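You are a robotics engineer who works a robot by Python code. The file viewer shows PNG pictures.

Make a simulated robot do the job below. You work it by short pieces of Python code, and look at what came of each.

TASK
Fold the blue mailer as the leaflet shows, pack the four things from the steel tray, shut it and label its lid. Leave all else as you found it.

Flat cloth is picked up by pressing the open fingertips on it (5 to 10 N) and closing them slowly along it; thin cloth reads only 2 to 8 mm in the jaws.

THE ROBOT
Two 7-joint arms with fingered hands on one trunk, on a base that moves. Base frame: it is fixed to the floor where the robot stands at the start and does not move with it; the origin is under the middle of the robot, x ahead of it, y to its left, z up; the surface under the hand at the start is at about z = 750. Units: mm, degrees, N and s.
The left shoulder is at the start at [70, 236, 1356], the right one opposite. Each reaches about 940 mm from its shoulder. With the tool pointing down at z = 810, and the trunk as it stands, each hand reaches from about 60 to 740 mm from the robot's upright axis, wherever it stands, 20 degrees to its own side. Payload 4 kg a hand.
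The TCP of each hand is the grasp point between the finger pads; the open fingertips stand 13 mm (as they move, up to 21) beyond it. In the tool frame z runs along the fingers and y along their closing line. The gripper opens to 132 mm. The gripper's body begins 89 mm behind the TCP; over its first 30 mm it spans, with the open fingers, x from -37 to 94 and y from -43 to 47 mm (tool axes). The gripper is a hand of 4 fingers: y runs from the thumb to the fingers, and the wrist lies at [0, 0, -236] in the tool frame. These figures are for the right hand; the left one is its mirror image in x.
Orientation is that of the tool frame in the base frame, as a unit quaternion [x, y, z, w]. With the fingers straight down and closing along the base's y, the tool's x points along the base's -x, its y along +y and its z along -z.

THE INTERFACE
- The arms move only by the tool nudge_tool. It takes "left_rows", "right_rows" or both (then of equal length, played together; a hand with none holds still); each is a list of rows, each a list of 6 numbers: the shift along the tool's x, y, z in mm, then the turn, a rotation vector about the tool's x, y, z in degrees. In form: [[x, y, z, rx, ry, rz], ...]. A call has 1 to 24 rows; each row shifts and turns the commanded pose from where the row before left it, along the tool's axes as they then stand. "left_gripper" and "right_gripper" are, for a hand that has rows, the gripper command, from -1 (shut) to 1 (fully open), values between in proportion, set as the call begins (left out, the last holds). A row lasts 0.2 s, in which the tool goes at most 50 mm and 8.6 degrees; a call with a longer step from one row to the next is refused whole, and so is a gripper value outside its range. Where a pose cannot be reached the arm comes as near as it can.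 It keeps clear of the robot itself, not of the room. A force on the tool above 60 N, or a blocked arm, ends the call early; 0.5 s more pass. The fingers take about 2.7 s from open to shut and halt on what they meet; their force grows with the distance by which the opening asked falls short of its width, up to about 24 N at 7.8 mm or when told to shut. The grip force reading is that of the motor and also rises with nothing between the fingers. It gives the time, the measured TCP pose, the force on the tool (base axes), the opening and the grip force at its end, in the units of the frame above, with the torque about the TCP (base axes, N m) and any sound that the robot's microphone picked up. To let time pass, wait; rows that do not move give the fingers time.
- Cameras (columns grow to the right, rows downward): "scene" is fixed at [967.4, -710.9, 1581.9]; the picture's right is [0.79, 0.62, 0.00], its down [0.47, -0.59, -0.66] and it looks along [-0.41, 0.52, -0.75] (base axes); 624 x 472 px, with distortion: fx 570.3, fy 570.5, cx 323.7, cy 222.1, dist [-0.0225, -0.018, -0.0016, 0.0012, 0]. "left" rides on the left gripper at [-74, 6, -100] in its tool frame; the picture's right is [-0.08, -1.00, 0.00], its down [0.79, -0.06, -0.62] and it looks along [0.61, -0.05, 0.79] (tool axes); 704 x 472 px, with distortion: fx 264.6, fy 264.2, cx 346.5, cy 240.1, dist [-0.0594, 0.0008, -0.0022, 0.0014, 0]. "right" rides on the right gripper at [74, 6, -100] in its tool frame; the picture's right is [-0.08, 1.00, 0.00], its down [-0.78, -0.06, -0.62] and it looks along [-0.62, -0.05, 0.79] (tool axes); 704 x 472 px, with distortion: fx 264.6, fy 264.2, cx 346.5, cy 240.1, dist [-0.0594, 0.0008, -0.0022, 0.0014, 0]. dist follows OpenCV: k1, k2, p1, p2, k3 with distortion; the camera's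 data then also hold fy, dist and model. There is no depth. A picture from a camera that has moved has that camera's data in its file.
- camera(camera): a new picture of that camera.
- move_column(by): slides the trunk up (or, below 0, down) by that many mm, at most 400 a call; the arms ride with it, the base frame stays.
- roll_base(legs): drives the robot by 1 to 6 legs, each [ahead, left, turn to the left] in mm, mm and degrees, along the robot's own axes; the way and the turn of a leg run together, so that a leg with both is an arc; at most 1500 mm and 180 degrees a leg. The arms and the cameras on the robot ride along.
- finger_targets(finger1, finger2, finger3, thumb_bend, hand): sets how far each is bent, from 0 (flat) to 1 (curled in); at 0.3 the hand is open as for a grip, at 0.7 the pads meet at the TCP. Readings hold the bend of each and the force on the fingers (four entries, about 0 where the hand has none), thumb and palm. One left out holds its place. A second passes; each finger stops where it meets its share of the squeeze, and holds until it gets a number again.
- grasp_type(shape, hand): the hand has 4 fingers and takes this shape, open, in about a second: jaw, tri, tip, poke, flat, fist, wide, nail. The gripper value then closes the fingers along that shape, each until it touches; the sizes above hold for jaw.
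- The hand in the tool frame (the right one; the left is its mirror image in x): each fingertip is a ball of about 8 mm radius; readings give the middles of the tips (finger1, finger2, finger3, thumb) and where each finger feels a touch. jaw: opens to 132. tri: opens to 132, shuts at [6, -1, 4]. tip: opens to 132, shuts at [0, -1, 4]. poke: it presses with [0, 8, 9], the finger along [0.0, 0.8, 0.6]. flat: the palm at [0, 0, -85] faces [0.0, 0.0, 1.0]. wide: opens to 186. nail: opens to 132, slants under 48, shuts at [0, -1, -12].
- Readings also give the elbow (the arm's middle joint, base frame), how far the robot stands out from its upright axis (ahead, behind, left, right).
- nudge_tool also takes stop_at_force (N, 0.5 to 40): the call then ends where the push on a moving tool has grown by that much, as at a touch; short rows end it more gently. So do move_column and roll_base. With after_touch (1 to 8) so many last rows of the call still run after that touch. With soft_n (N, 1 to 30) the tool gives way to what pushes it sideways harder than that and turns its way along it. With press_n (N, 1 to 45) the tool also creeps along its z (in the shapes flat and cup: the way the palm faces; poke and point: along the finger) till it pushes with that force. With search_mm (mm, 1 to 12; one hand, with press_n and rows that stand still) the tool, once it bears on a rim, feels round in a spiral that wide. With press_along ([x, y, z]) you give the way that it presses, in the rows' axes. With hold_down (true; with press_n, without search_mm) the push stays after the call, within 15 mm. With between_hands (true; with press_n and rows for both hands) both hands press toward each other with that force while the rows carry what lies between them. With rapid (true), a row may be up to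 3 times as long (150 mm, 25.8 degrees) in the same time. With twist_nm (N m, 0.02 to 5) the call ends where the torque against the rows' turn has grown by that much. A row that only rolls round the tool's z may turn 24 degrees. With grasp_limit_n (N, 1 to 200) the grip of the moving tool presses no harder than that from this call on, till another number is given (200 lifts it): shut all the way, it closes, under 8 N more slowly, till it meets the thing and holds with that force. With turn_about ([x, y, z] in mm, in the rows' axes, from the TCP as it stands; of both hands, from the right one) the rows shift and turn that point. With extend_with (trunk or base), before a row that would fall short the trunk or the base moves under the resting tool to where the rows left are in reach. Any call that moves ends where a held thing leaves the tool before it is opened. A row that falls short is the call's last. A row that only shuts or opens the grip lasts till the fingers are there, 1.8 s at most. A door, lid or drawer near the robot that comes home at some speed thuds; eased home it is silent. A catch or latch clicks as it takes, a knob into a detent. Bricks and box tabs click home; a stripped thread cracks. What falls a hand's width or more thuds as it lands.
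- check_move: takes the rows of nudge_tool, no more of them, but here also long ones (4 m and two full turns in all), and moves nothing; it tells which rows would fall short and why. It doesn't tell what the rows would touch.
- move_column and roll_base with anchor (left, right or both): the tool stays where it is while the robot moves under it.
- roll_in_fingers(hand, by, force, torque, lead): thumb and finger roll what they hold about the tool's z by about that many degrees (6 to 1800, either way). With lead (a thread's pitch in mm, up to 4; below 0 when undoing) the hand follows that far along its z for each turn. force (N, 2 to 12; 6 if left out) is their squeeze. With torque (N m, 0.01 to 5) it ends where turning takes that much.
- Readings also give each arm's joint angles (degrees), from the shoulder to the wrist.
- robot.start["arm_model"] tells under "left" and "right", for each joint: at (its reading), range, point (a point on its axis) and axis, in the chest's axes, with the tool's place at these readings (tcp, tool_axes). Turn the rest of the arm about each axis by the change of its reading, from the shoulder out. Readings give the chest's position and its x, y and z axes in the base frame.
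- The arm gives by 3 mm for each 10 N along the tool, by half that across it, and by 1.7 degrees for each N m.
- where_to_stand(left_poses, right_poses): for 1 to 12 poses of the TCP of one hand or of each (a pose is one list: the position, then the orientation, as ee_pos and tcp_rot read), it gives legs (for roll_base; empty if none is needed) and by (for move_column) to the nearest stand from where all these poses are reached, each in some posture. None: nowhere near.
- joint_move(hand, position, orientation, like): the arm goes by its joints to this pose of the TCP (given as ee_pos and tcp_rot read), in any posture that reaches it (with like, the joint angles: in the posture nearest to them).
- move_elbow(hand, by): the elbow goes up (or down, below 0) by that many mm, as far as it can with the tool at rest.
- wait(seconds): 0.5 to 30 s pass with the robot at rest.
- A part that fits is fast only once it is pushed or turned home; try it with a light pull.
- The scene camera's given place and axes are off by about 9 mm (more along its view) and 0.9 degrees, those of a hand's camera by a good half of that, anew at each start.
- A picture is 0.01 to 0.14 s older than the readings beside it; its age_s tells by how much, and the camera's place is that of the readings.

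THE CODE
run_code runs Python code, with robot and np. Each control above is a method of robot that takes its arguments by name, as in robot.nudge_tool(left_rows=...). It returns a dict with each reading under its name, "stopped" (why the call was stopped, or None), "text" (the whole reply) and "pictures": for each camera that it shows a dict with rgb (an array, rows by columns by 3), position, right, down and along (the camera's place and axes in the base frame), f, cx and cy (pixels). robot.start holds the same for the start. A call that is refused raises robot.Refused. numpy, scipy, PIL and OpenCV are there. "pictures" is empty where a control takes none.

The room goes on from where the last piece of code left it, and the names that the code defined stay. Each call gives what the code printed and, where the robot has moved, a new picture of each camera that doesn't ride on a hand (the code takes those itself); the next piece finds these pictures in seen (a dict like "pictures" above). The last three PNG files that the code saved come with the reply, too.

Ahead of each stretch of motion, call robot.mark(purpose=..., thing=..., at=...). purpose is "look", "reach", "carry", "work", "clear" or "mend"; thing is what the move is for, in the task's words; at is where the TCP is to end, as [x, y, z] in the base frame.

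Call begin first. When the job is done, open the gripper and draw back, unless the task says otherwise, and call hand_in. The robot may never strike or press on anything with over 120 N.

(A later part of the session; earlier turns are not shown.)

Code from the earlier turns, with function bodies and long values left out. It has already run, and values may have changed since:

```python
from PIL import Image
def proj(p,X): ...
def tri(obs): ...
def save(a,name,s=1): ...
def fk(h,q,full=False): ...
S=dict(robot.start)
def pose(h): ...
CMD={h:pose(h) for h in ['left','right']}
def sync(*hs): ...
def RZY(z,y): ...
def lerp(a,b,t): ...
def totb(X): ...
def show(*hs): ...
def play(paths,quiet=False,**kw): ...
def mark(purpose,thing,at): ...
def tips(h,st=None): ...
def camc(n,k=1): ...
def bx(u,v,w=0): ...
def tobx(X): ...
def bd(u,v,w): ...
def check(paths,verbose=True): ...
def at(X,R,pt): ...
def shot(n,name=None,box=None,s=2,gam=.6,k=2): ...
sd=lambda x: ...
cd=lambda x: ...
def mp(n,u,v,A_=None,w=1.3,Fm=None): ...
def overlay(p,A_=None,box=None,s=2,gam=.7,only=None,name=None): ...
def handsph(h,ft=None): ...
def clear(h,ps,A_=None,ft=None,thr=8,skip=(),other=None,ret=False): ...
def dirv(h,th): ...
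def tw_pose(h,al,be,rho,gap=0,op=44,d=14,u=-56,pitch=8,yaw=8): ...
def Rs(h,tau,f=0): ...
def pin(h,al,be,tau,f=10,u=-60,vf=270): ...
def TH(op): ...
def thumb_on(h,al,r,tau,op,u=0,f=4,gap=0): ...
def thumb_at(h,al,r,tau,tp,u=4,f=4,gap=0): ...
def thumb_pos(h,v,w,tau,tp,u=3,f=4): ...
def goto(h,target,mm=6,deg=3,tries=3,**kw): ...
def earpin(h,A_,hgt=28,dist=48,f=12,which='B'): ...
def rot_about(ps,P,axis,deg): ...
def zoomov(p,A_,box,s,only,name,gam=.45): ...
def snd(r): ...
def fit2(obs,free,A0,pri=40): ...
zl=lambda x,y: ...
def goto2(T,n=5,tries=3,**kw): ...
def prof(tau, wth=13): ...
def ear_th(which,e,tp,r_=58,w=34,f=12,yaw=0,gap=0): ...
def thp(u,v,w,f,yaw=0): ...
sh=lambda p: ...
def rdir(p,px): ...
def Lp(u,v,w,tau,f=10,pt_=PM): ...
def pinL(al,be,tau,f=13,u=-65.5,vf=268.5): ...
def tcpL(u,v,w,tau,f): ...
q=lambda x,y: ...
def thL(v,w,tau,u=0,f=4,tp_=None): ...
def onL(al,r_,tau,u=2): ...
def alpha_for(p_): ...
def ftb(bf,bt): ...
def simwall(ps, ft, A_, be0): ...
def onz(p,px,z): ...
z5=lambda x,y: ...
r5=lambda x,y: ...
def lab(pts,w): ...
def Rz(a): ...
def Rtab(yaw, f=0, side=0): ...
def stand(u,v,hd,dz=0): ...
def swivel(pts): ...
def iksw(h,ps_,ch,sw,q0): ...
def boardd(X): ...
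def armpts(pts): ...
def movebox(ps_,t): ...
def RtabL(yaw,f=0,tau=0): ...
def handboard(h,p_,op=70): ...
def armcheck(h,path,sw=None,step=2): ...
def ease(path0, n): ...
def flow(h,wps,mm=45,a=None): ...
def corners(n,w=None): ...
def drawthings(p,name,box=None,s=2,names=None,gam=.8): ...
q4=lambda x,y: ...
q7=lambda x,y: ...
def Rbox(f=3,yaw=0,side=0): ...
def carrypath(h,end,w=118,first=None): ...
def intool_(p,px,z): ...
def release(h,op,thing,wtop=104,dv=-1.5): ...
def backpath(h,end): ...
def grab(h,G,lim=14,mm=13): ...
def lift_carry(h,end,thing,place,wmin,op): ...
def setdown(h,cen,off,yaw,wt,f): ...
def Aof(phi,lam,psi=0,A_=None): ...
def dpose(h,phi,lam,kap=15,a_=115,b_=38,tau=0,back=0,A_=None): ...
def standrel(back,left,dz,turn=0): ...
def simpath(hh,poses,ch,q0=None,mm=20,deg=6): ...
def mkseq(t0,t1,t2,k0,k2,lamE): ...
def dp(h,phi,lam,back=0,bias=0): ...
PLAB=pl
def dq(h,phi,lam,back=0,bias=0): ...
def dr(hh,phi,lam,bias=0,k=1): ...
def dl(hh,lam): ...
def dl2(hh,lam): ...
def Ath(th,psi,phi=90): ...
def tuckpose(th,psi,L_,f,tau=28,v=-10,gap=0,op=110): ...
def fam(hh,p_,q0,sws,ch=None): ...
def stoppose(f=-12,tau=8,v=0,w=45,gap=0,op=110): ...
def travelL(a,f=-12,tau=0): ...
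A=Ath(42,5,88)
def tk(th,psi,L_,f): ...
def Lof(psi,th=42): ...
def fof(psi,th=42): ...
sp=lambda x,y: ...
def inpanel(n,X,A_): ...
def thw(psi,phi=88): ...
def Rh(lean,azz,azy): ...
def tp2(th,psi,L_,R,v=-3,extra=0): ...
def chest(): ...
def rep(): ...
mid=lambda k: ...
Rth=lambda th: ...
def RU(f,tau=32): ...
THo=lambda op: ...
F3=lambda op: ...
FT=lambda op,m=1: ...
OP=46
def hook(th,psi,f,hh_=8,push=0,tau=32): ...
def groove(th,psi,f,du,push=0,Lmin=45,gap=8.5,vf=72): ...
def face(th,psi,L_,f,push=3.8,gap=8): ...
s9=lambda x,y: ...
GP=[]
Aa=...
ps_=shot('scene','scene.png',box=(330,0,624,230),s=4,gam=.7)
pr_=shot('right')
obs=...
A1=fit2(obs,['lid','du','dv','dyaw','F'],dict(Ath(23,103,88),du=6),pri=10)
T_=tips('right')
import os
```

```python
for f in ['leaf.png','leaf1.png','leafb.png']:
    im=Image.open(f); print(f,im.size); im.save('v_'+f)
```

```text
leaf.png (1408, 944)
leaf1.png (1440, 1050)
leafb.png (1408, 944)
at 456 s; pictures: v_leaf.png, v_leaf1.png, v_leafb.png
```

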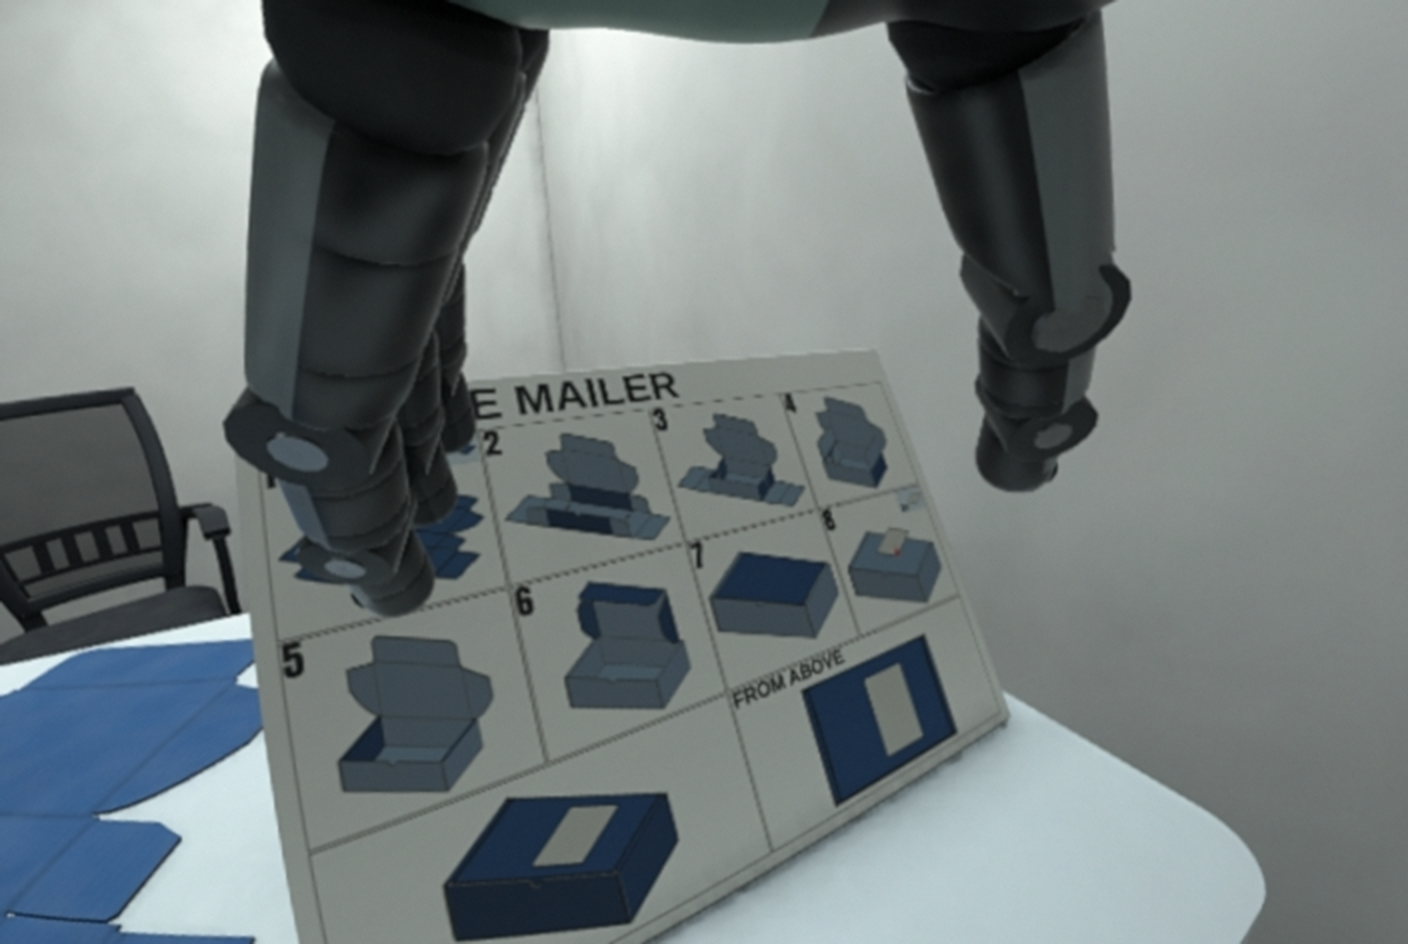

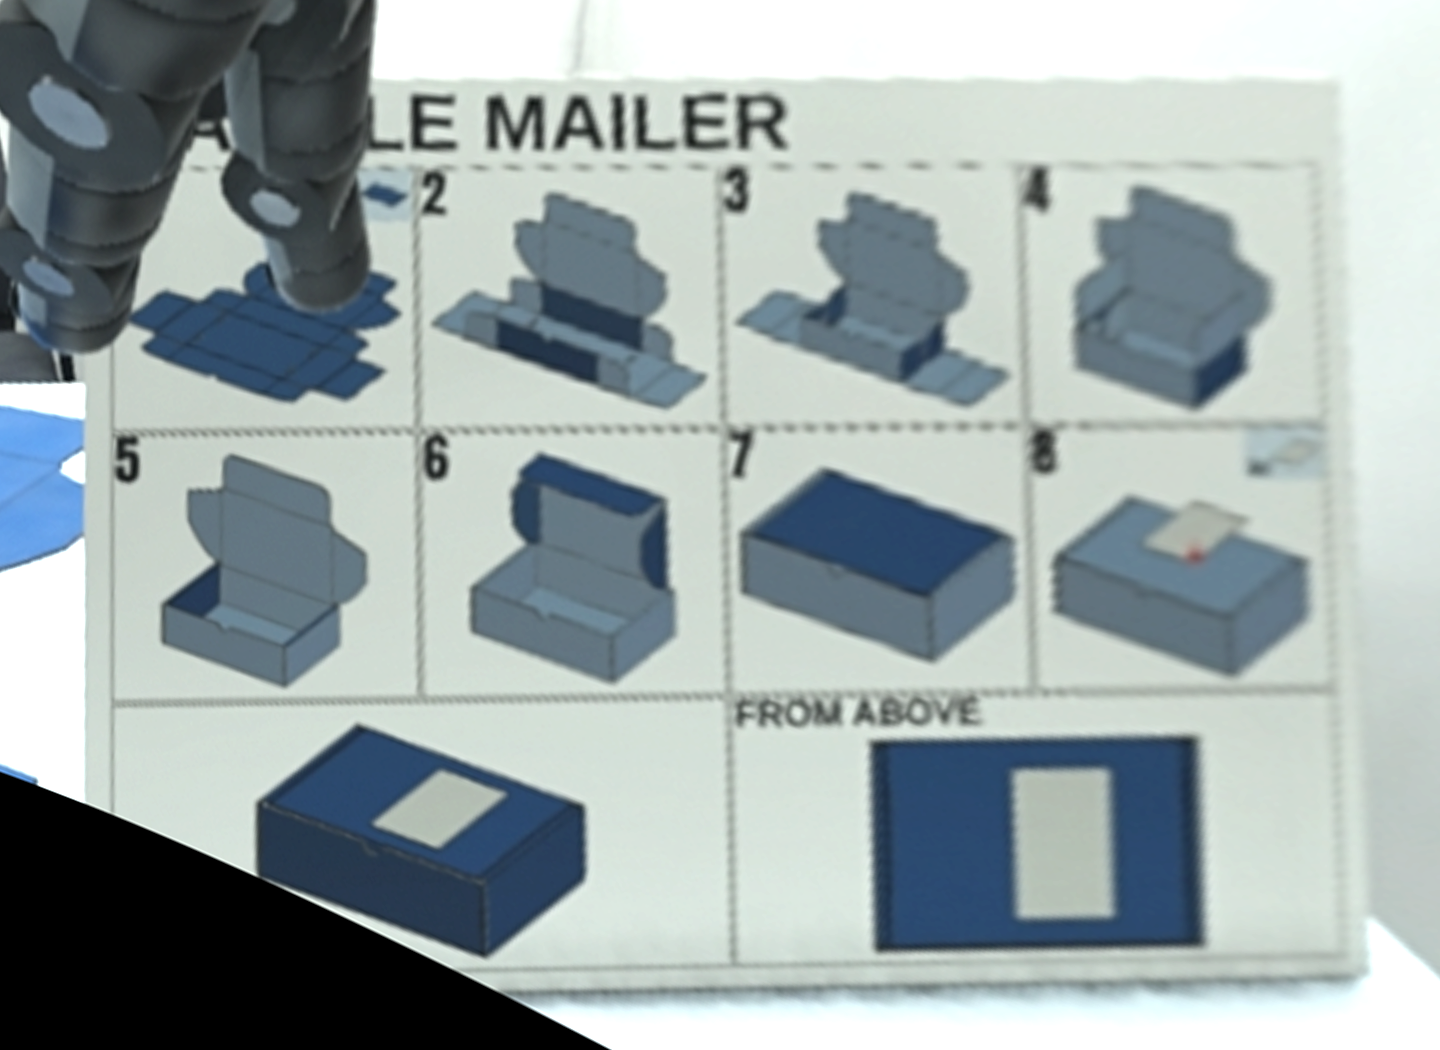

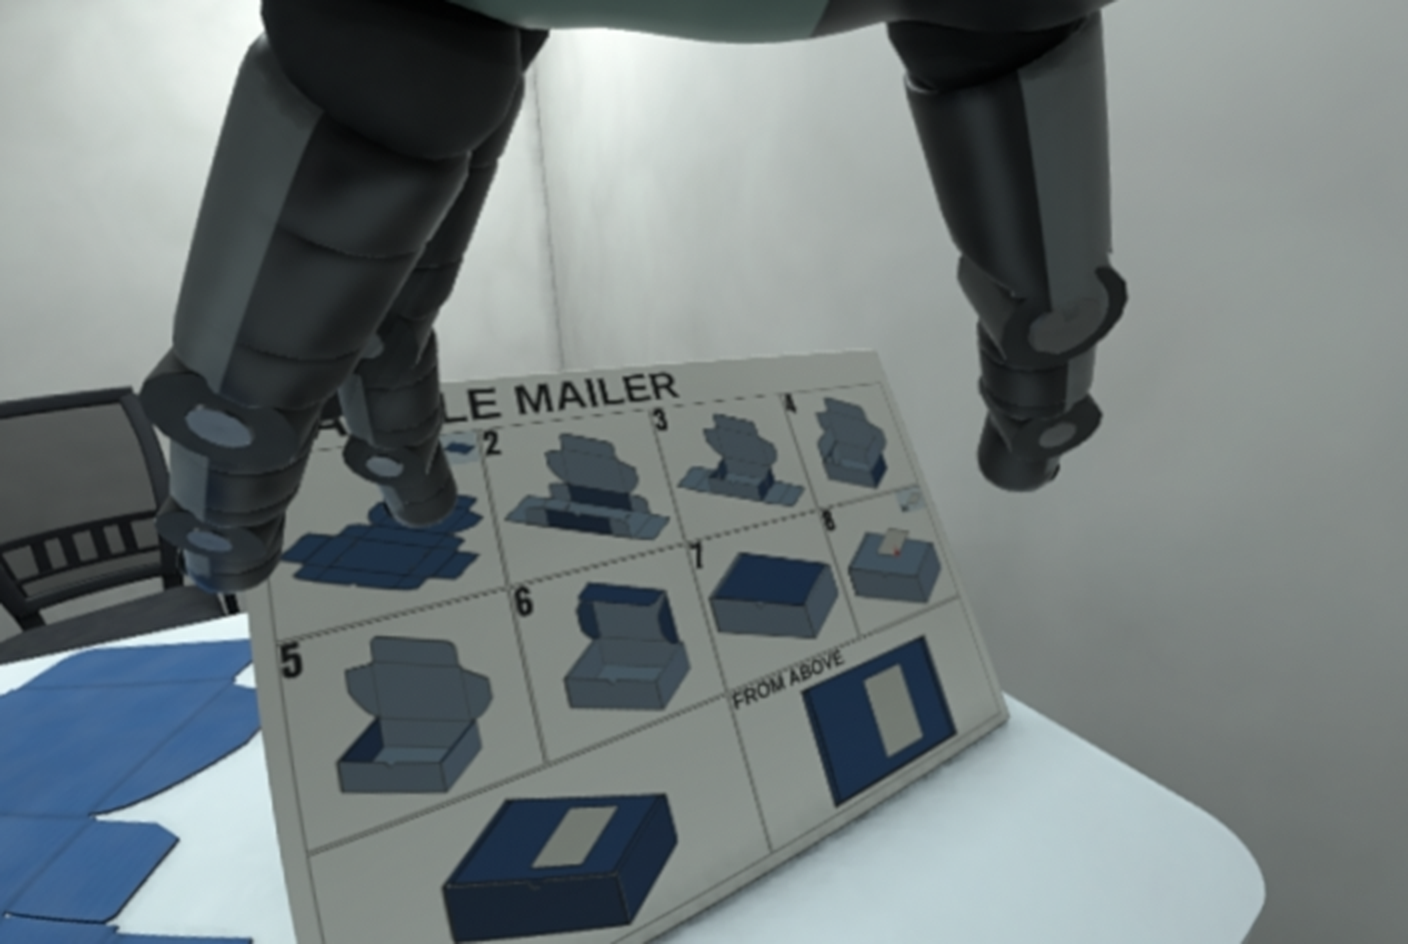

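```python
A.update(du=4.5,dv=4.0,dyaw=0.3,dw=1.3,F=90.5,B=90.0)
a=CMD['right']; c0=tobx(a[0]+a[1]@THo(OP)); print(c0)
thp=lambda u,w,f=6,v=12:at(bx(u,v,w),RU(f),THo(OP))
W1=[thp(-101,68,5,18),thp(-106,100,6,17),thp(-92,148,7,15),thp(-58,166,8,13),thp(-32,153,8),thp(-35,132,8),thp(-41,108,8)]
p1=flow('right',W1,mm=30); Aa=Ath(22.4,102,88)
for P_ in p1: print(tobx(P_[0]+P_[1]@THo(OP)).round(0),clear('right',P_,Aa,ft=FT(OP),thr=10,other=('left',pose('left'))))
p2=[thp(-41.5-.15*k,108-k,8) for k in np.arange(4,25,4)]
t=check({'right':p1+p2})
if t.startswith('every'):
    mark('work','lid of the blue mailer',p2[-2][0])
    r=play({'right':p1},quiet=True); rep()
    if not r['stopped']:
        r=play({'right':p2},stop_at_force=8,quiet=True); rep(); print(S.get('sound'),[l for l in r['text'].split('\n') if 'sound' in l or 'heard' in l])
ps_=shot('scene','scene.png',box=(330,0,624,230),s=4,gam=.7); pr_=shot('right')
```

```text
[-92.7  19.6  61.8]
[-102.   18.   71.] tuck:f3tip+6
[-106.   17.   91.] 
[-104.   17.  117.] 
[-94.  15. 144.] 
[-71.  14. 163.] 
[-42.  12. 162.] 
[-33.  12. 142.] lid:thtip-0
[-37.  12. 121.] lid:thD-11 tuck:f1tip+1
[-41.  12. 108.] lid:thM-11 tuck:f1tip-2
15 rows: every row is in reach
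right fingertips at the last pose, as now bent (base frame): [[497.0, 233.0, 863.0], [519.0, 237.0, 866.0], [542.0, 241.0, 869.0], [533.0, 184.0, 833.0]]
stopped None thumb [-40.9  14.7 110.1] [None, None, None, [5.6, -35.0, 13.7]] [0.5, -31.8, 3.8] FR [ 1.6 -0.3  1.6] FL [0.2 0.8 0.6] [0.1, 0.0, 0.1, 0.1, 2.1, 0.0] [0.2, 0.0, 0.1, 0.0, 0.0, 0.0]
stopped stopped in row 6 (right hand): the force on the tool changed by as much as was asked; the commanded pose now lies on the row's line, as far along as the tool got thumb [-44.5  12.2  88.9] [None, None, None, [6.1, -37.3, 14.2]] [0.1, -33.7, 3.6] FR [-0.6 -0.8  3.6] FL [0.1 0.9 0.3] [0.1, 0.1, 0.0, 0.0, 3.7, 0.0] [0.5, 0.1, 0.1, 0.0, 0.0, 0.1]
None []
at 460 s; pictures: scene, scene.png, right.png
```

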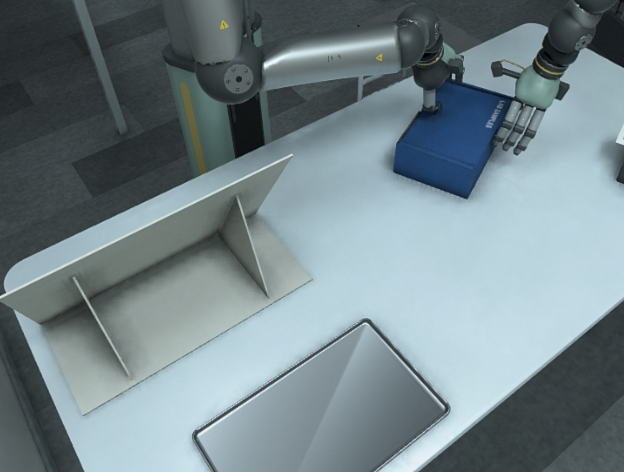

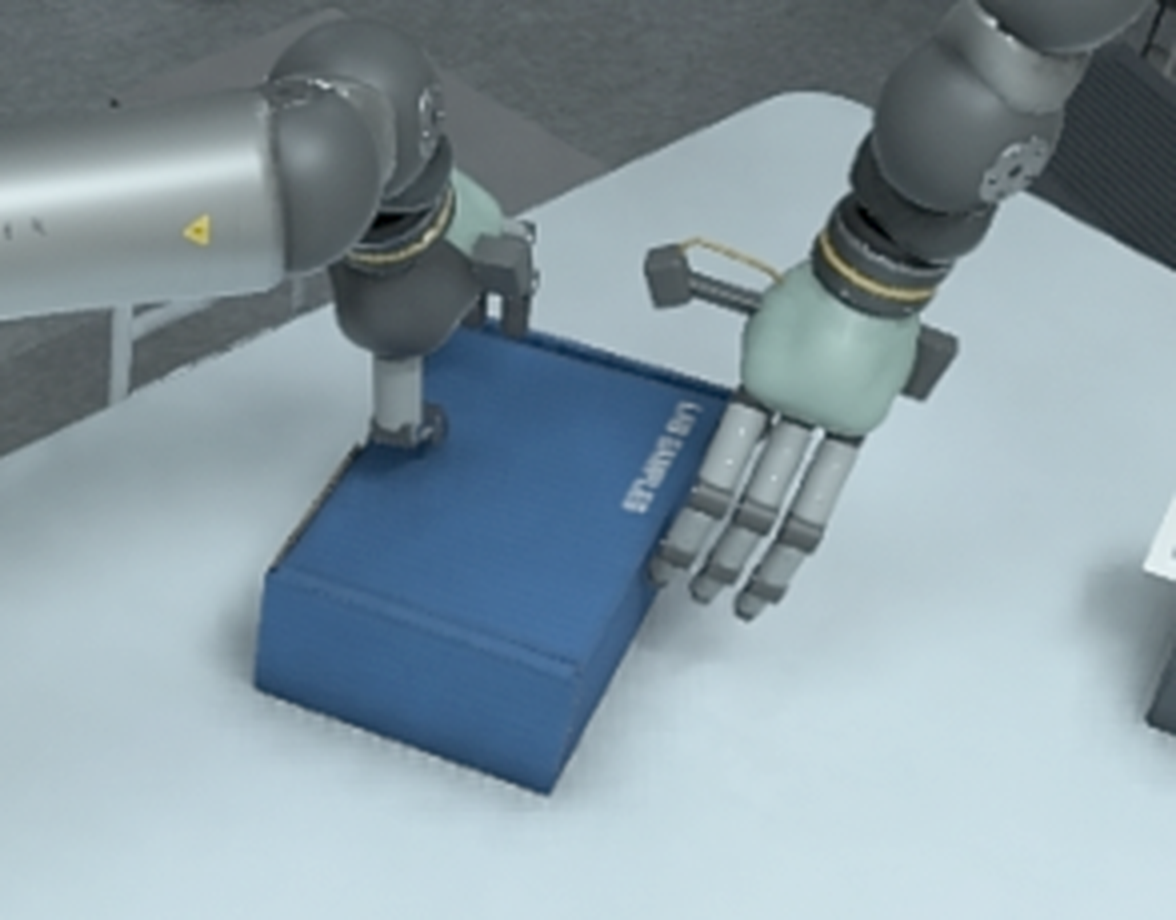

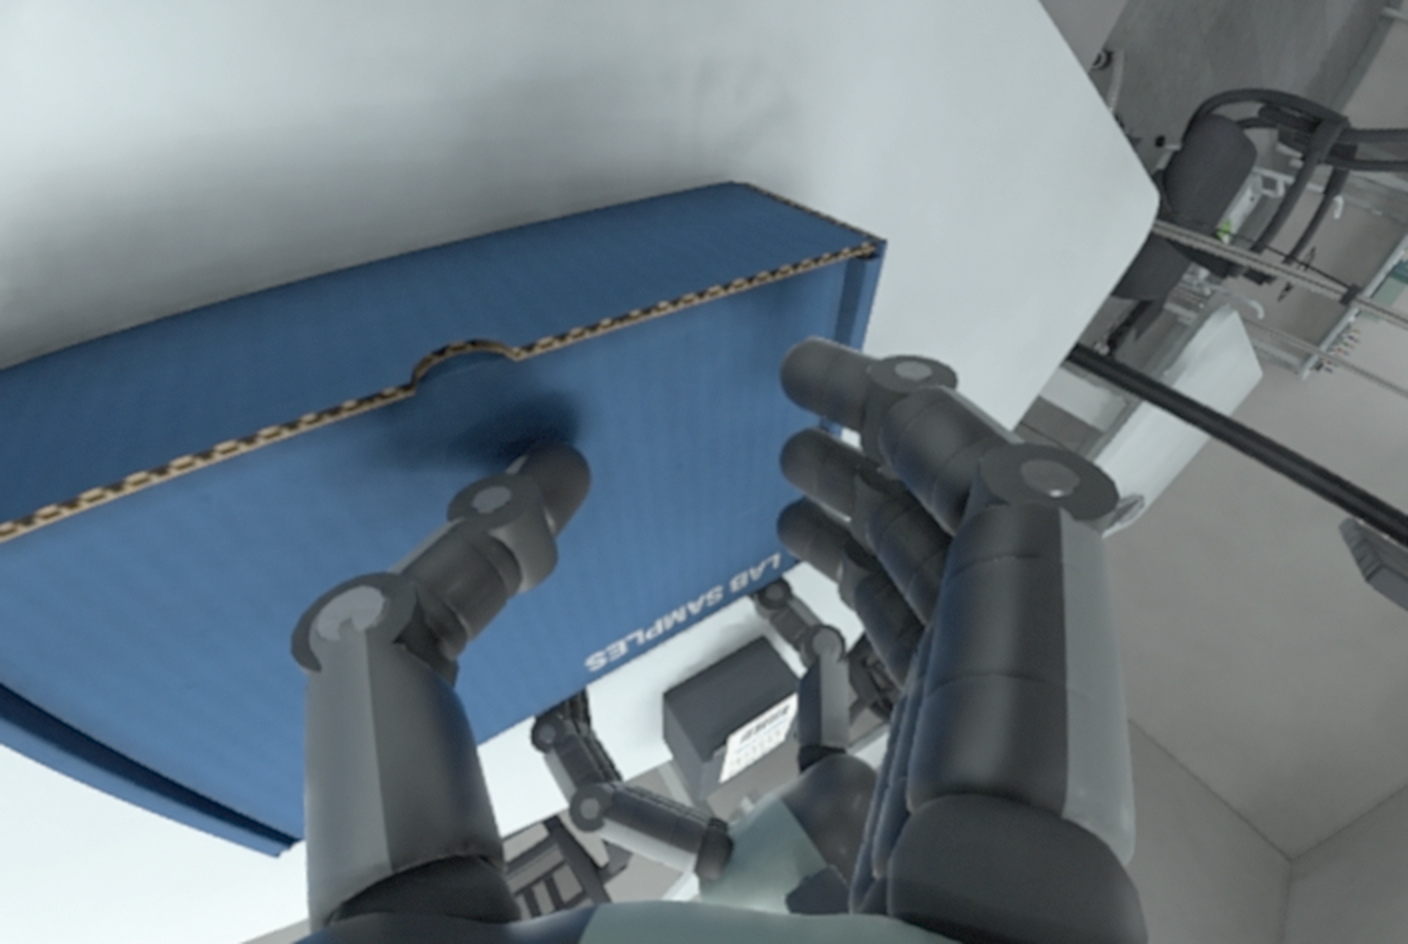

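```python
PR1=camc('right',4); PL1=camc('left',4); PS1=camc('scene',4)
def crop(p,box,s,name,gam=.7): save(np.clip((p['rgb'][box[1]:box[3],box[0]:box[2]]/255.)**gam*255,0,255).astype(np.uint8),name,s)
crop(PR1,(310,300,430,420),9,'a.png'); crop(PL1,(0,0,704,472),2,'b.png'); crop(PLAB,(560,60,704,260),6,'c.png')
```

```text
at 460 s; pictures: a.png, b.png, c.png
```

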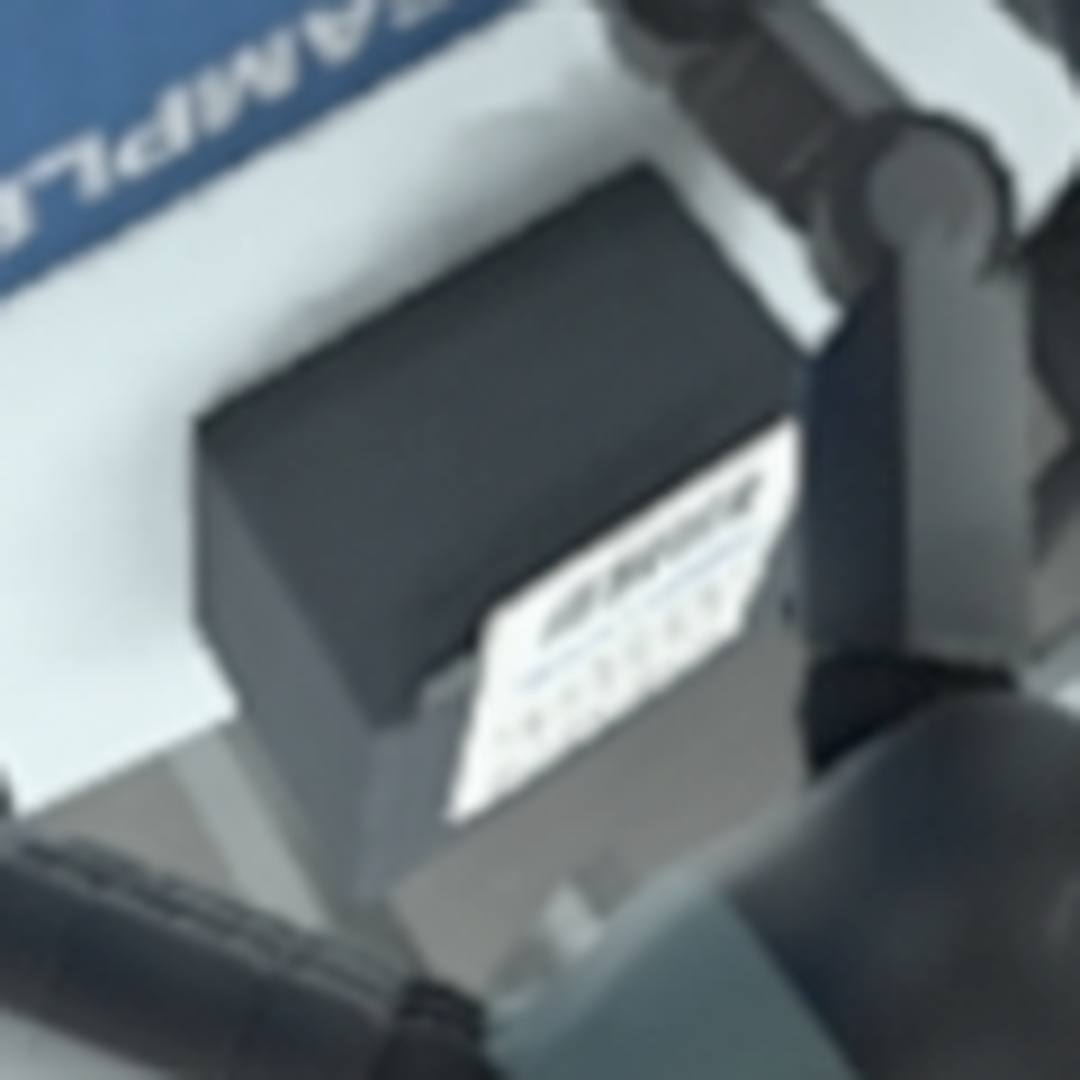

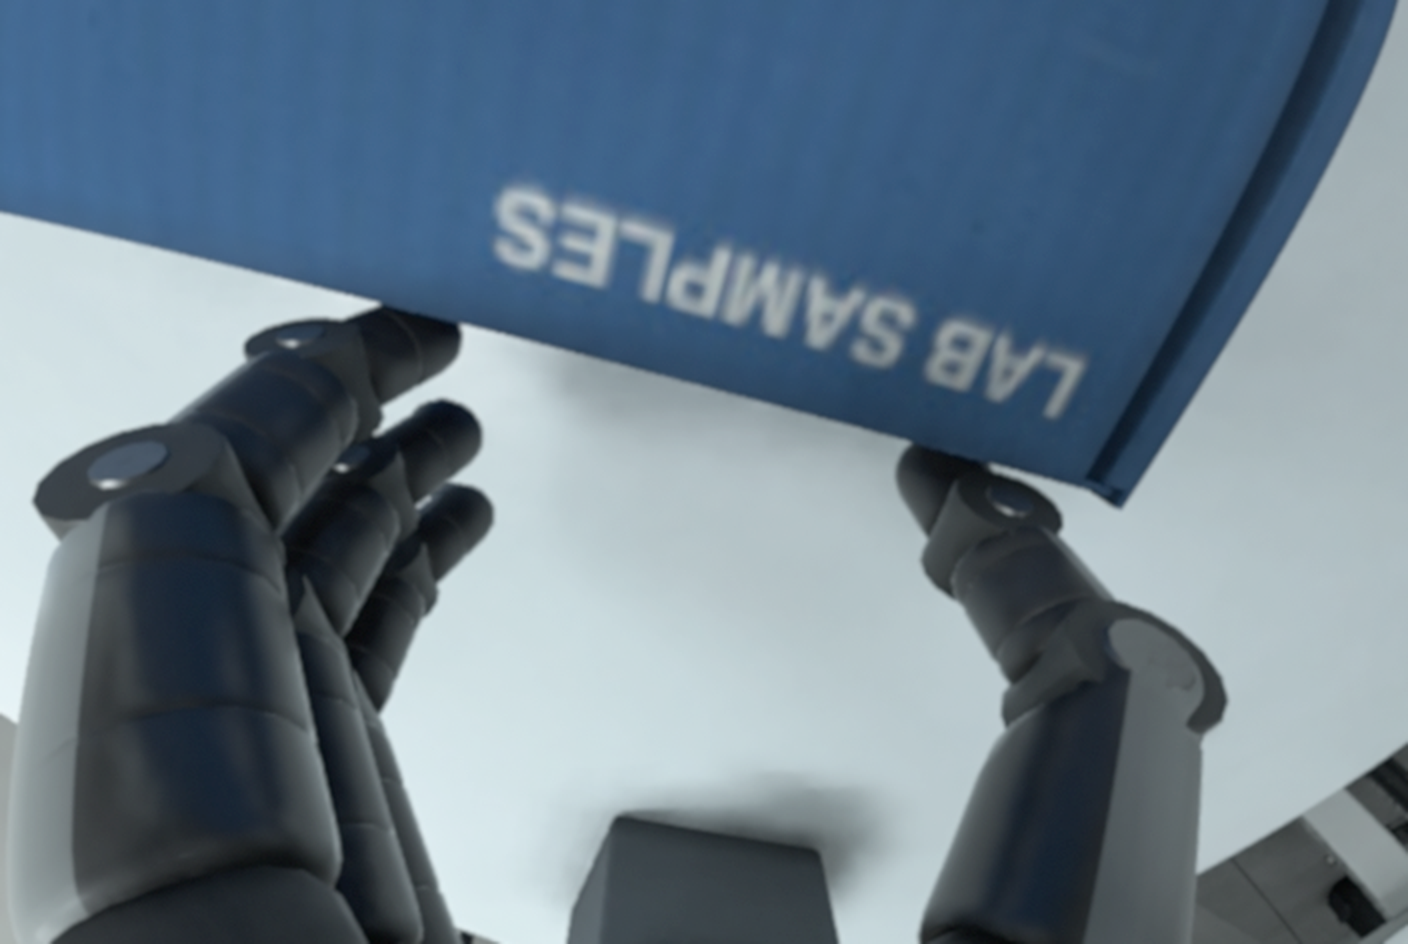

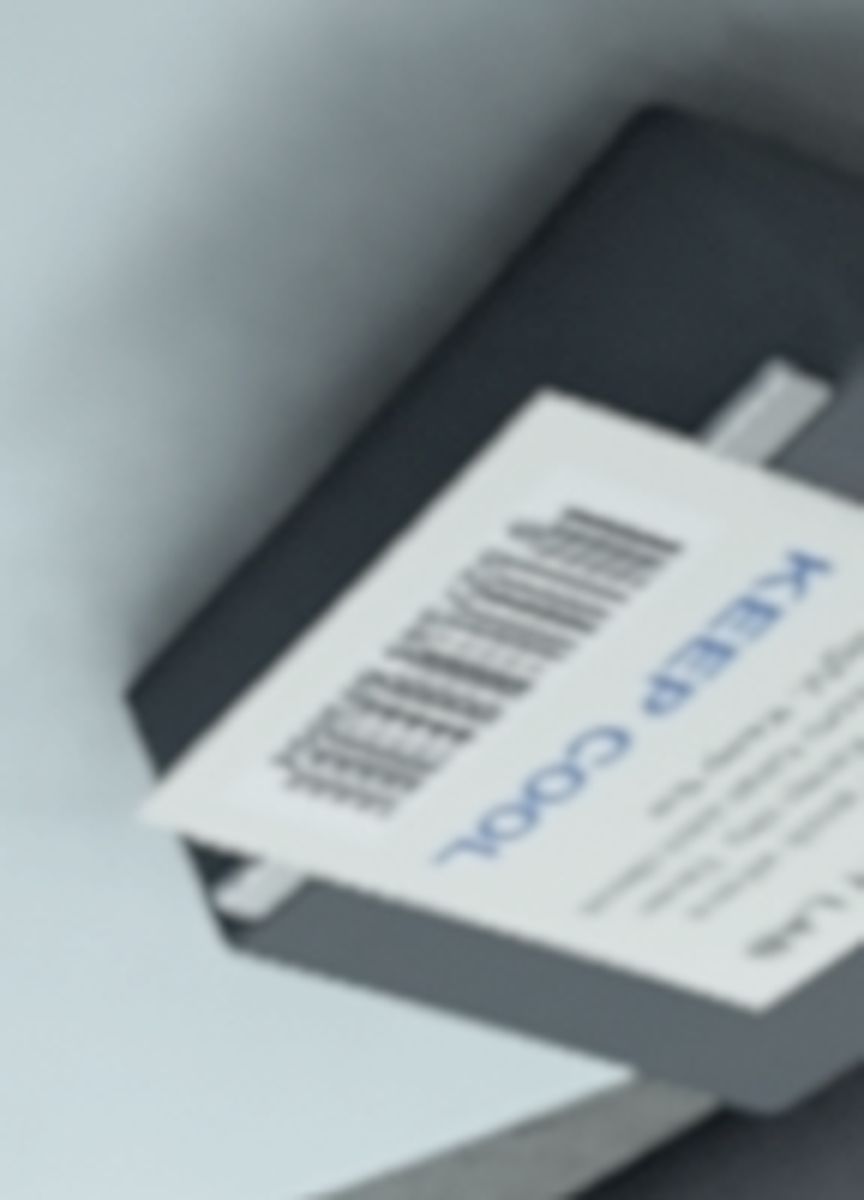

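```python
cr=lambda box,s:(lambda x,y:(box[0]+(x+.5)/s-.5,box[1]+(y+.5)/s-.5))
a9=cr((310,300),9); c6=cr((560,60),6)
crop(PS1,(584,100,624,200),10,'a.png')
pts={'nearR':[(PLAB,c6(135,820)),(PR1,a9(487,612))],'nearL':[(PLAB,c6(546,387)),(PR1,a9(798,412))],'farR':[(PLAB,c6(762,1014)),(PR1,a9(447,826))],
     'botR':[(PLAB,c6(124,697)),(PR1,a9(194,420)),(PL1,q(617,817))],'botL':[(PLAB,c6(652,100)),(PR1,a9(646,160)),(PL1,q(821,852))],'topR':[(PLAB,c6(228,945)),(PR1,a9(372,732))],'barR':[(PLAB,c6(215,900)),(PR1,a9(420,685))]}
LP={}
for k,o in pts.items():
    X,res=tri(o); LP[k]=X; print(k,'box',tobx(X).round(1),'tab',totb(X).round(1),res.round(1))
print(np.linalg.norm(LP['nearR']-LP['nearL']),np.linalg.norm(LP['nearR']-LP['farR']))
print(tobx(PLAB['position']),tobx(PR1['position']))
```

```text
nearR box [305.8  95.   69.8] tab [489.7 461.4  69.8] [1.5 1.5]
nearL box [312.1 170.5  67.9] tab [464.6 532.9  67.9] [1. 1.]
farR box [419.9  88.8  72.2] tab [596.3 502.2  72.2] [1.1 1.1]
botR box [335.   76.1   1.3] tab [524.  456.    1.3] [1.6 3.5 3.8]
botL box [341.1 192.9   1.2] tab [482.  565.2   1.2] [1.3 4.2 4.6]
topR box [338.7  72.3  67.4] tab [528.9 454.1  67.4] [0.8 0.8]
barR box [328.9  82.2  68.2] tab [515.9 459.1  68.2] [1.6 1.6]
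75.76785170871263 114.20381307069327
[131.5 258.3 315. ] [-137.9   -7.1  184.9]
at 460 s; pictures: a.png
```

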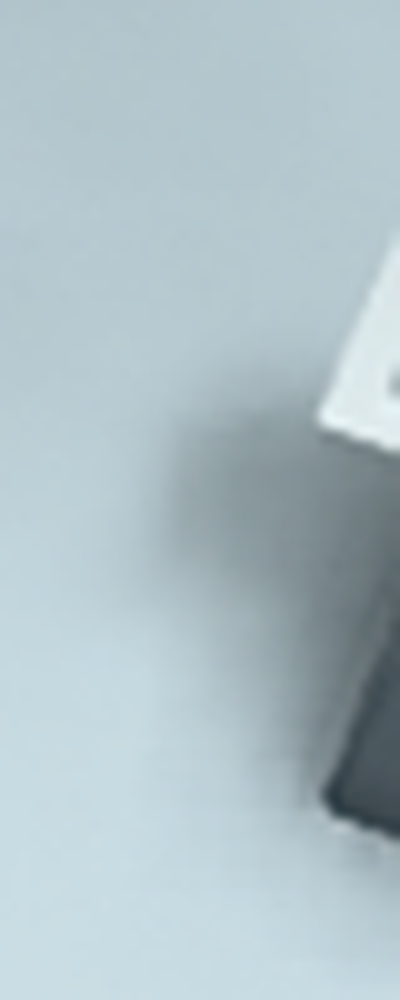

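```python
X,res=tri([(PLAB,c6(135,820)),(PR1,a9(487,612)),(PS1,(584+31.7-.5,100+42.3-.5))]); print(tobx(X),res)
LN=np.array([309.,132.8,69.5]); LY=-4.0
def RLp(p,yaw):
    z=np.array([cd(p)*cd(yaw),cd(p)*sd(yaw),-sd(p)]); y=np.array([sd(p)*cd(yaw),sd(p)*sd(yaw),cd(p)]); return RZY(bd(*z),bd(*y))
PIN=np.array([0,-.5,4.3])
def pinch(d,p=24,up=0,LN_=None,yaw=None):
    yaw=LY if yaw is None else yaw; return at(bx(*((LN if LN_ is None else LN_)+d*np.array([cd(yaw),sd(yaw),0])+[0,0,up])),RLp(p,yaw),PIN)
Ash=dict(Ath(-1,91,88))
def dispd(h,P_,ft):
    sp_,nm=handsph(h,ft); W=tobx(P_[0]+sp_[:,:3]@P_[1].T)-LN; u=W[:,0]*cd(LY)+W[:,1]*sd(LY); v=-W[:,0]*sd(LY)+W[:,1]*cd(LY); w=W[:,2]
    blk=np.linalg.norm(np.c_[np.maximum(np.maximum(30-u,u-160),0),np.maximum(abs(v)-60,0),np.maximum(w,0)],axis=1)-sp_[:,3]
    lab=np.linalg.norm(np.c_[np.maximum(np.maximum(-u,u-114),0),np.maximum(abs(v)-38,0),w],axis=1)-sp_[:,3]
    return f'blk:{nm[blk.argmin()]}{blk.min():+.0f} lab:{nm[lab.argmin()]}{lab.min():+.0f}'
for p in (20,25,30):
    for d,up in ((15,0),(-45,15)):
        P_=pinch(d,p,up); print(p,d,clear('left',P_,Ash,ft=FT(36,-1),thr=40,skip=('dL','eBL','iL','sL','base')),dispd('left',P_,FT(36,-1)))
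l=CMD['left']; PRE=pinch(-42,25,10)
M1=(bx(165,85,125),lerp(l,PRE,.4)[1]); M2=(bx(235,122,112),lerp(l,PRE,.78)[1])
lp=flow('left',[(l[0]+bd(12,2,16),lerp(l,PRE,.04)[1]),M1,M2,PRE],mm=30)
for i,P_ in enumerate(lp):
    op=max(36,92-8.6*(i+1)); print(tobx(P_[0]).round(0),clear('left',P_,Ash,ft=FT(op,-1),thr=30,skip=('dL','eBL','iL','sL','base')),dispd('left',P_,FT(op,-1)))
check({'left':lp+[pinch(15,25)]})
RW=Rh(0,0,180); WP=(bx(55,-125,150),RW)
check({'right':flow('right',[(bx(-35,20,150),lerp(CMD['right'],WP,.15)[1]),WP])+[(bx(58,-16,96),RW),(bx(-45,-16,96),RW)]})
q0=np.array(S['right_joint angles']); print(q0,swivel(fk('right',q0,True)[2]))
for P_ in (WP,(bx(58,-16,96),RW),(bx(-45,-16,96),RW)): fam('right',P_,np.array([20,20,-80,90,-20,-80,-60.]),[0,15,30,45,60])
```

```text
[302.7  96.1  72.3] [2.1 2.8 2. ]
20 15 table:thM+24 B:wrist+22 lid:wrist+24 oL:wrist+22 blk:thtip+15 lab:thtip+15
20 -45 table:thM+39 B:ring+30 lid:ring+32 oL:ring+30 blk:f1tip+69 lab:f1tip+45
25 15 table:thM+29 blk:f2tip+16 lab:thtip+14
25 -45  blk:f2tip+66 lab:f2tip+43
30 15 table:thD+34 blk:f2tip+15 lab:thtip+13
30 -45  blk:f3tip+64 lab:f3tip+41
[113.  51.  76.] B:thtip+6 lid:thD+7 oL:thD+21 blk:box+176 lab:box+155
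[121.  53.  85.] B:thtip+13 lid:thtip+13 oL:thD+26 blk:f3D+179 lab:box+160
[128.  57.  94.] B:thtip+19 lid:thtip+19 blk:f3D+171 lab:f3tip+153
[135.  62. 104.] B:thtip+28 lid:thtip+28 blk:f3tip+163 lab:f3tip+144
[143.  68. 114.]  blk:f3tip+156 lab:f3tip+135
[152.  76. 121.]  blk:f3tip+151 lab:f3tip+128
[163.  83. 125.]  blk:f3tip+144 lab:f3tip+120
[175.  91. 125.]  blk:f3tip+135 lab:f3tip+109
[190.  99. 123.]  blk:f3tip+124 lab:f3tip+99
[205. 107. 120.]  blk:f3tip+113 lab:f3tip+89
[219. 114. 117.]  blk:f3tip+102 lab:f3tip+79
[232. 120. 113.]  blk:f3tip+93 lab:f3tip+72
[241. 125. 109.]  blk:f3tip+86 lab:f3tip+65
[249. 129. 102.]  blk:f3tip+78 lab:f3tip+57
[255. 132.  94.]  blk:f3tip+71 lab:f3tip+49
[260. 134.  87.]  blk:f3tip+65 lab:f3tip+43
[263. 136.  82.]  blk:f3tip+61 lab:f3tip+37
18 rows: every row is in reach
left fingertips at the last pose, as now bent (base frame): [[905.0, 341.0, 870.0], [902.0, 364.0, 869.0], [900.0, 386.0, 870.0], [854.0, 359.0, 771.0]]
17 rows: every row is in reach
right fingertips at the last pose, as now bent (base frame): [[511.0, 127.0, 841.0], [507.0, 150.0, 841.0], [503.0, 173.0, 840.0], [570.0, 161.0, 842.0]]
[  9.1  11.3 -52.6  94.  -41.  -49.8   6. ] 21.13700020003348
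    sw0 e0.0 m13 c135 [   6.   -4.  -29.   94.   -0. -102. -150.] [ 140. -131.  345.]
    sw7 e0.2 m0 c115 [  11.    0.  -41.   92.   34. -103. -172.] [ 168. -138.  349.]
    sw7 e0.4 m0 c114 [  11.    0.  -41.   92.   34. -103. -172.] [ 170. -139.  349.]
    sw8 e0.7 m0 c112 [  11.    1.  -42.   93.   35. -103. -172.] [ 172. -139.  349.]
    sw8 e1.0 m0 c111 [  12.    1.  -42.   93.   36. -103. -172.] [ 174. -140.  350.]
    sw0 e0.0 m11 c165 [  15.  -12.  -38.   71.    1.  -90. -140.] [156. -65. 366.]
    sw15 e0.0 m12 c155 [ 24. -11. -34.  61. -57. -84. -86.] [205. -50. 386.]
    sw30 e0.0 m13 c160 [ 31.  -9. -42.  56. -71. -75. -68.] [240. -41. 406.]
    sw45 e0.0 m9 c171 [ 37.  -8. -53.  53. -75. -64. -56.] [267. -35. 426.]
    sw60 e0.0 m8 c188 [ 44.  -6. -66.  53. -76. -52. -47.] [290. -29. 447.]
    sw0 e0.0 m18 c161 [   4.   -5.  -47.   87.   -7.  -93. -125.] [ 114. -128.  343.]
    sw1 e0.2 m18 c160 [   6.   -5.  -55.   86.   29.  -93. -152.] [ 119. -122.  345.]
    sw1 e0.4 m18 c159 [   6.   -5.  -56.   86.   31.  -94. -153.] [ 120. -121.  345.]
    sw1 e0.7 m17 c158 [   6.   -5.  -57.   86.   33.  -94. -155.] [ 122. -120.  345.]
    sw2 e0.9 m15 c158 [   7.   -5.  -58.   85.   36.  -94. -157.] [ 124. -119.  346.]
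at 460 s; pictures: scene
```

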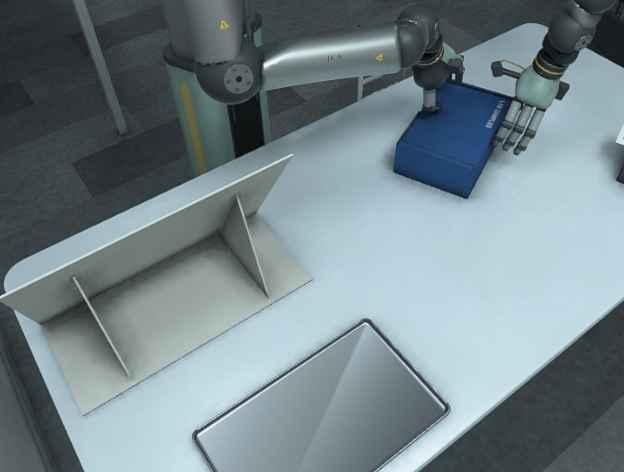

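```python
WP=(bx(56,-100,140),RW); sync('right'); a=CMD['right']; print(tobx(a[0]))
rp=flow('right',[(a[0]+[0,0,18],lerp(a,WP,.03)[1]),(bx(-22,5,150),lerp(a,WP,.4)[1]),WP],mm=30)
n=max(len(rp),len(lp)); print(len(rp),len(lp))
for i in range(n):
    P_=rp[min(i,len(rp)-1)]; Lq=lp[min(i,len(lp)-1)]; op=max(3,46-8.6*(i+1)); ol=max(36,92-8.6*(i+1))
    print(tobx(P_[0]).round(0),clear('right',P_,Ash,ft=FT(op),thr=45,skip=('dL','dR','eBL','iL','sL','iR','sR','eBR','eFR','eFL','base','tuck','F','B','oR','oL'),other=('left',Lq,FT(ol,-1))))
t=check({'right':rp,'left':lp})
if t.startswith('every'):
    mark('reach','label',PRE[0])
    r=play({'right':rp,'left':lp},right_gripper=3/66-1,left_gripper=36/66-1,quiet=True); show(); print(totb(np.array(S['right_elbow'])))
PS2=shot('scene','scene.png',box=(330,0,624,230),s=4,gam=.7); PR2=shot('right',k=3); PL2b=shot('left',k=4,gam=.8)
```

```text
[-47.3  38.8 109.7]
15 17
[-47.  39. 126.] lid:thtip+18
[-47.  38. 133.] lid:thtip+27
[-44.  35. 138.] lid:thtip+35
[-40.  29. 144.] lid:thtip+43
[-33.  20. 148.] 
[-25.   9. 150.] 
[-17.  -1. 150.] 
[ -8. -13. 150.] 
[  2. -27. 149.] 
[ 12. -41. 149.] 
[ 23. -55. 147.] 
[ 33. -69. 146.] 
[ 42. -81. 144.] 
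[ 50. -92. 142.] 
[  56. -100.  140.] lid:thtip+44
[  56. -100.  140.] lid:thtip+44
[  56. -100.  140.] lid:thtip+44
17 rows: every row is in reach
left fingertips at the last pose, as now bent (base frame): [[848.0, 335.0, 880.0], [845.0, 358.0, 879.0], [844.0, 381.0, 880.0], [798.0, 354.0, 782.0]]
right fingertips at the last pose, as now bent (base frame): [[625.0, 61.0, 885.0], [621.0, 84.0, 885.0], [617.0, 107.0, 884.0], [684.0, 95.0, 886.0]]
left tb [436.8 483.1  83.6] dcmd [2.5 1.6 1.8] 0.5 F [-0.2  0.   0.1] w 36.1 ff [0.1, 0.1, 0.0, 0.0, 0.0, 0.1] q [ 30.  32. -83.  63.  32. -18.  67.]
right tb [339.4 181.5 139.7] dcmd [-1.5 -0.  -0.3] 0.4 F [ 0.2  0.1 -0.7] w 3.3 ff [0.1, 0.0, 0.0, 0.1, 0.0, 0.1] q [ 66.  10. -99.  82. -73. -22. -18.]
stopped None t 464.9
[391.6 -86.2 540.5]
at 465 s; pictures: scene, scene.png, right.png, left.png
```

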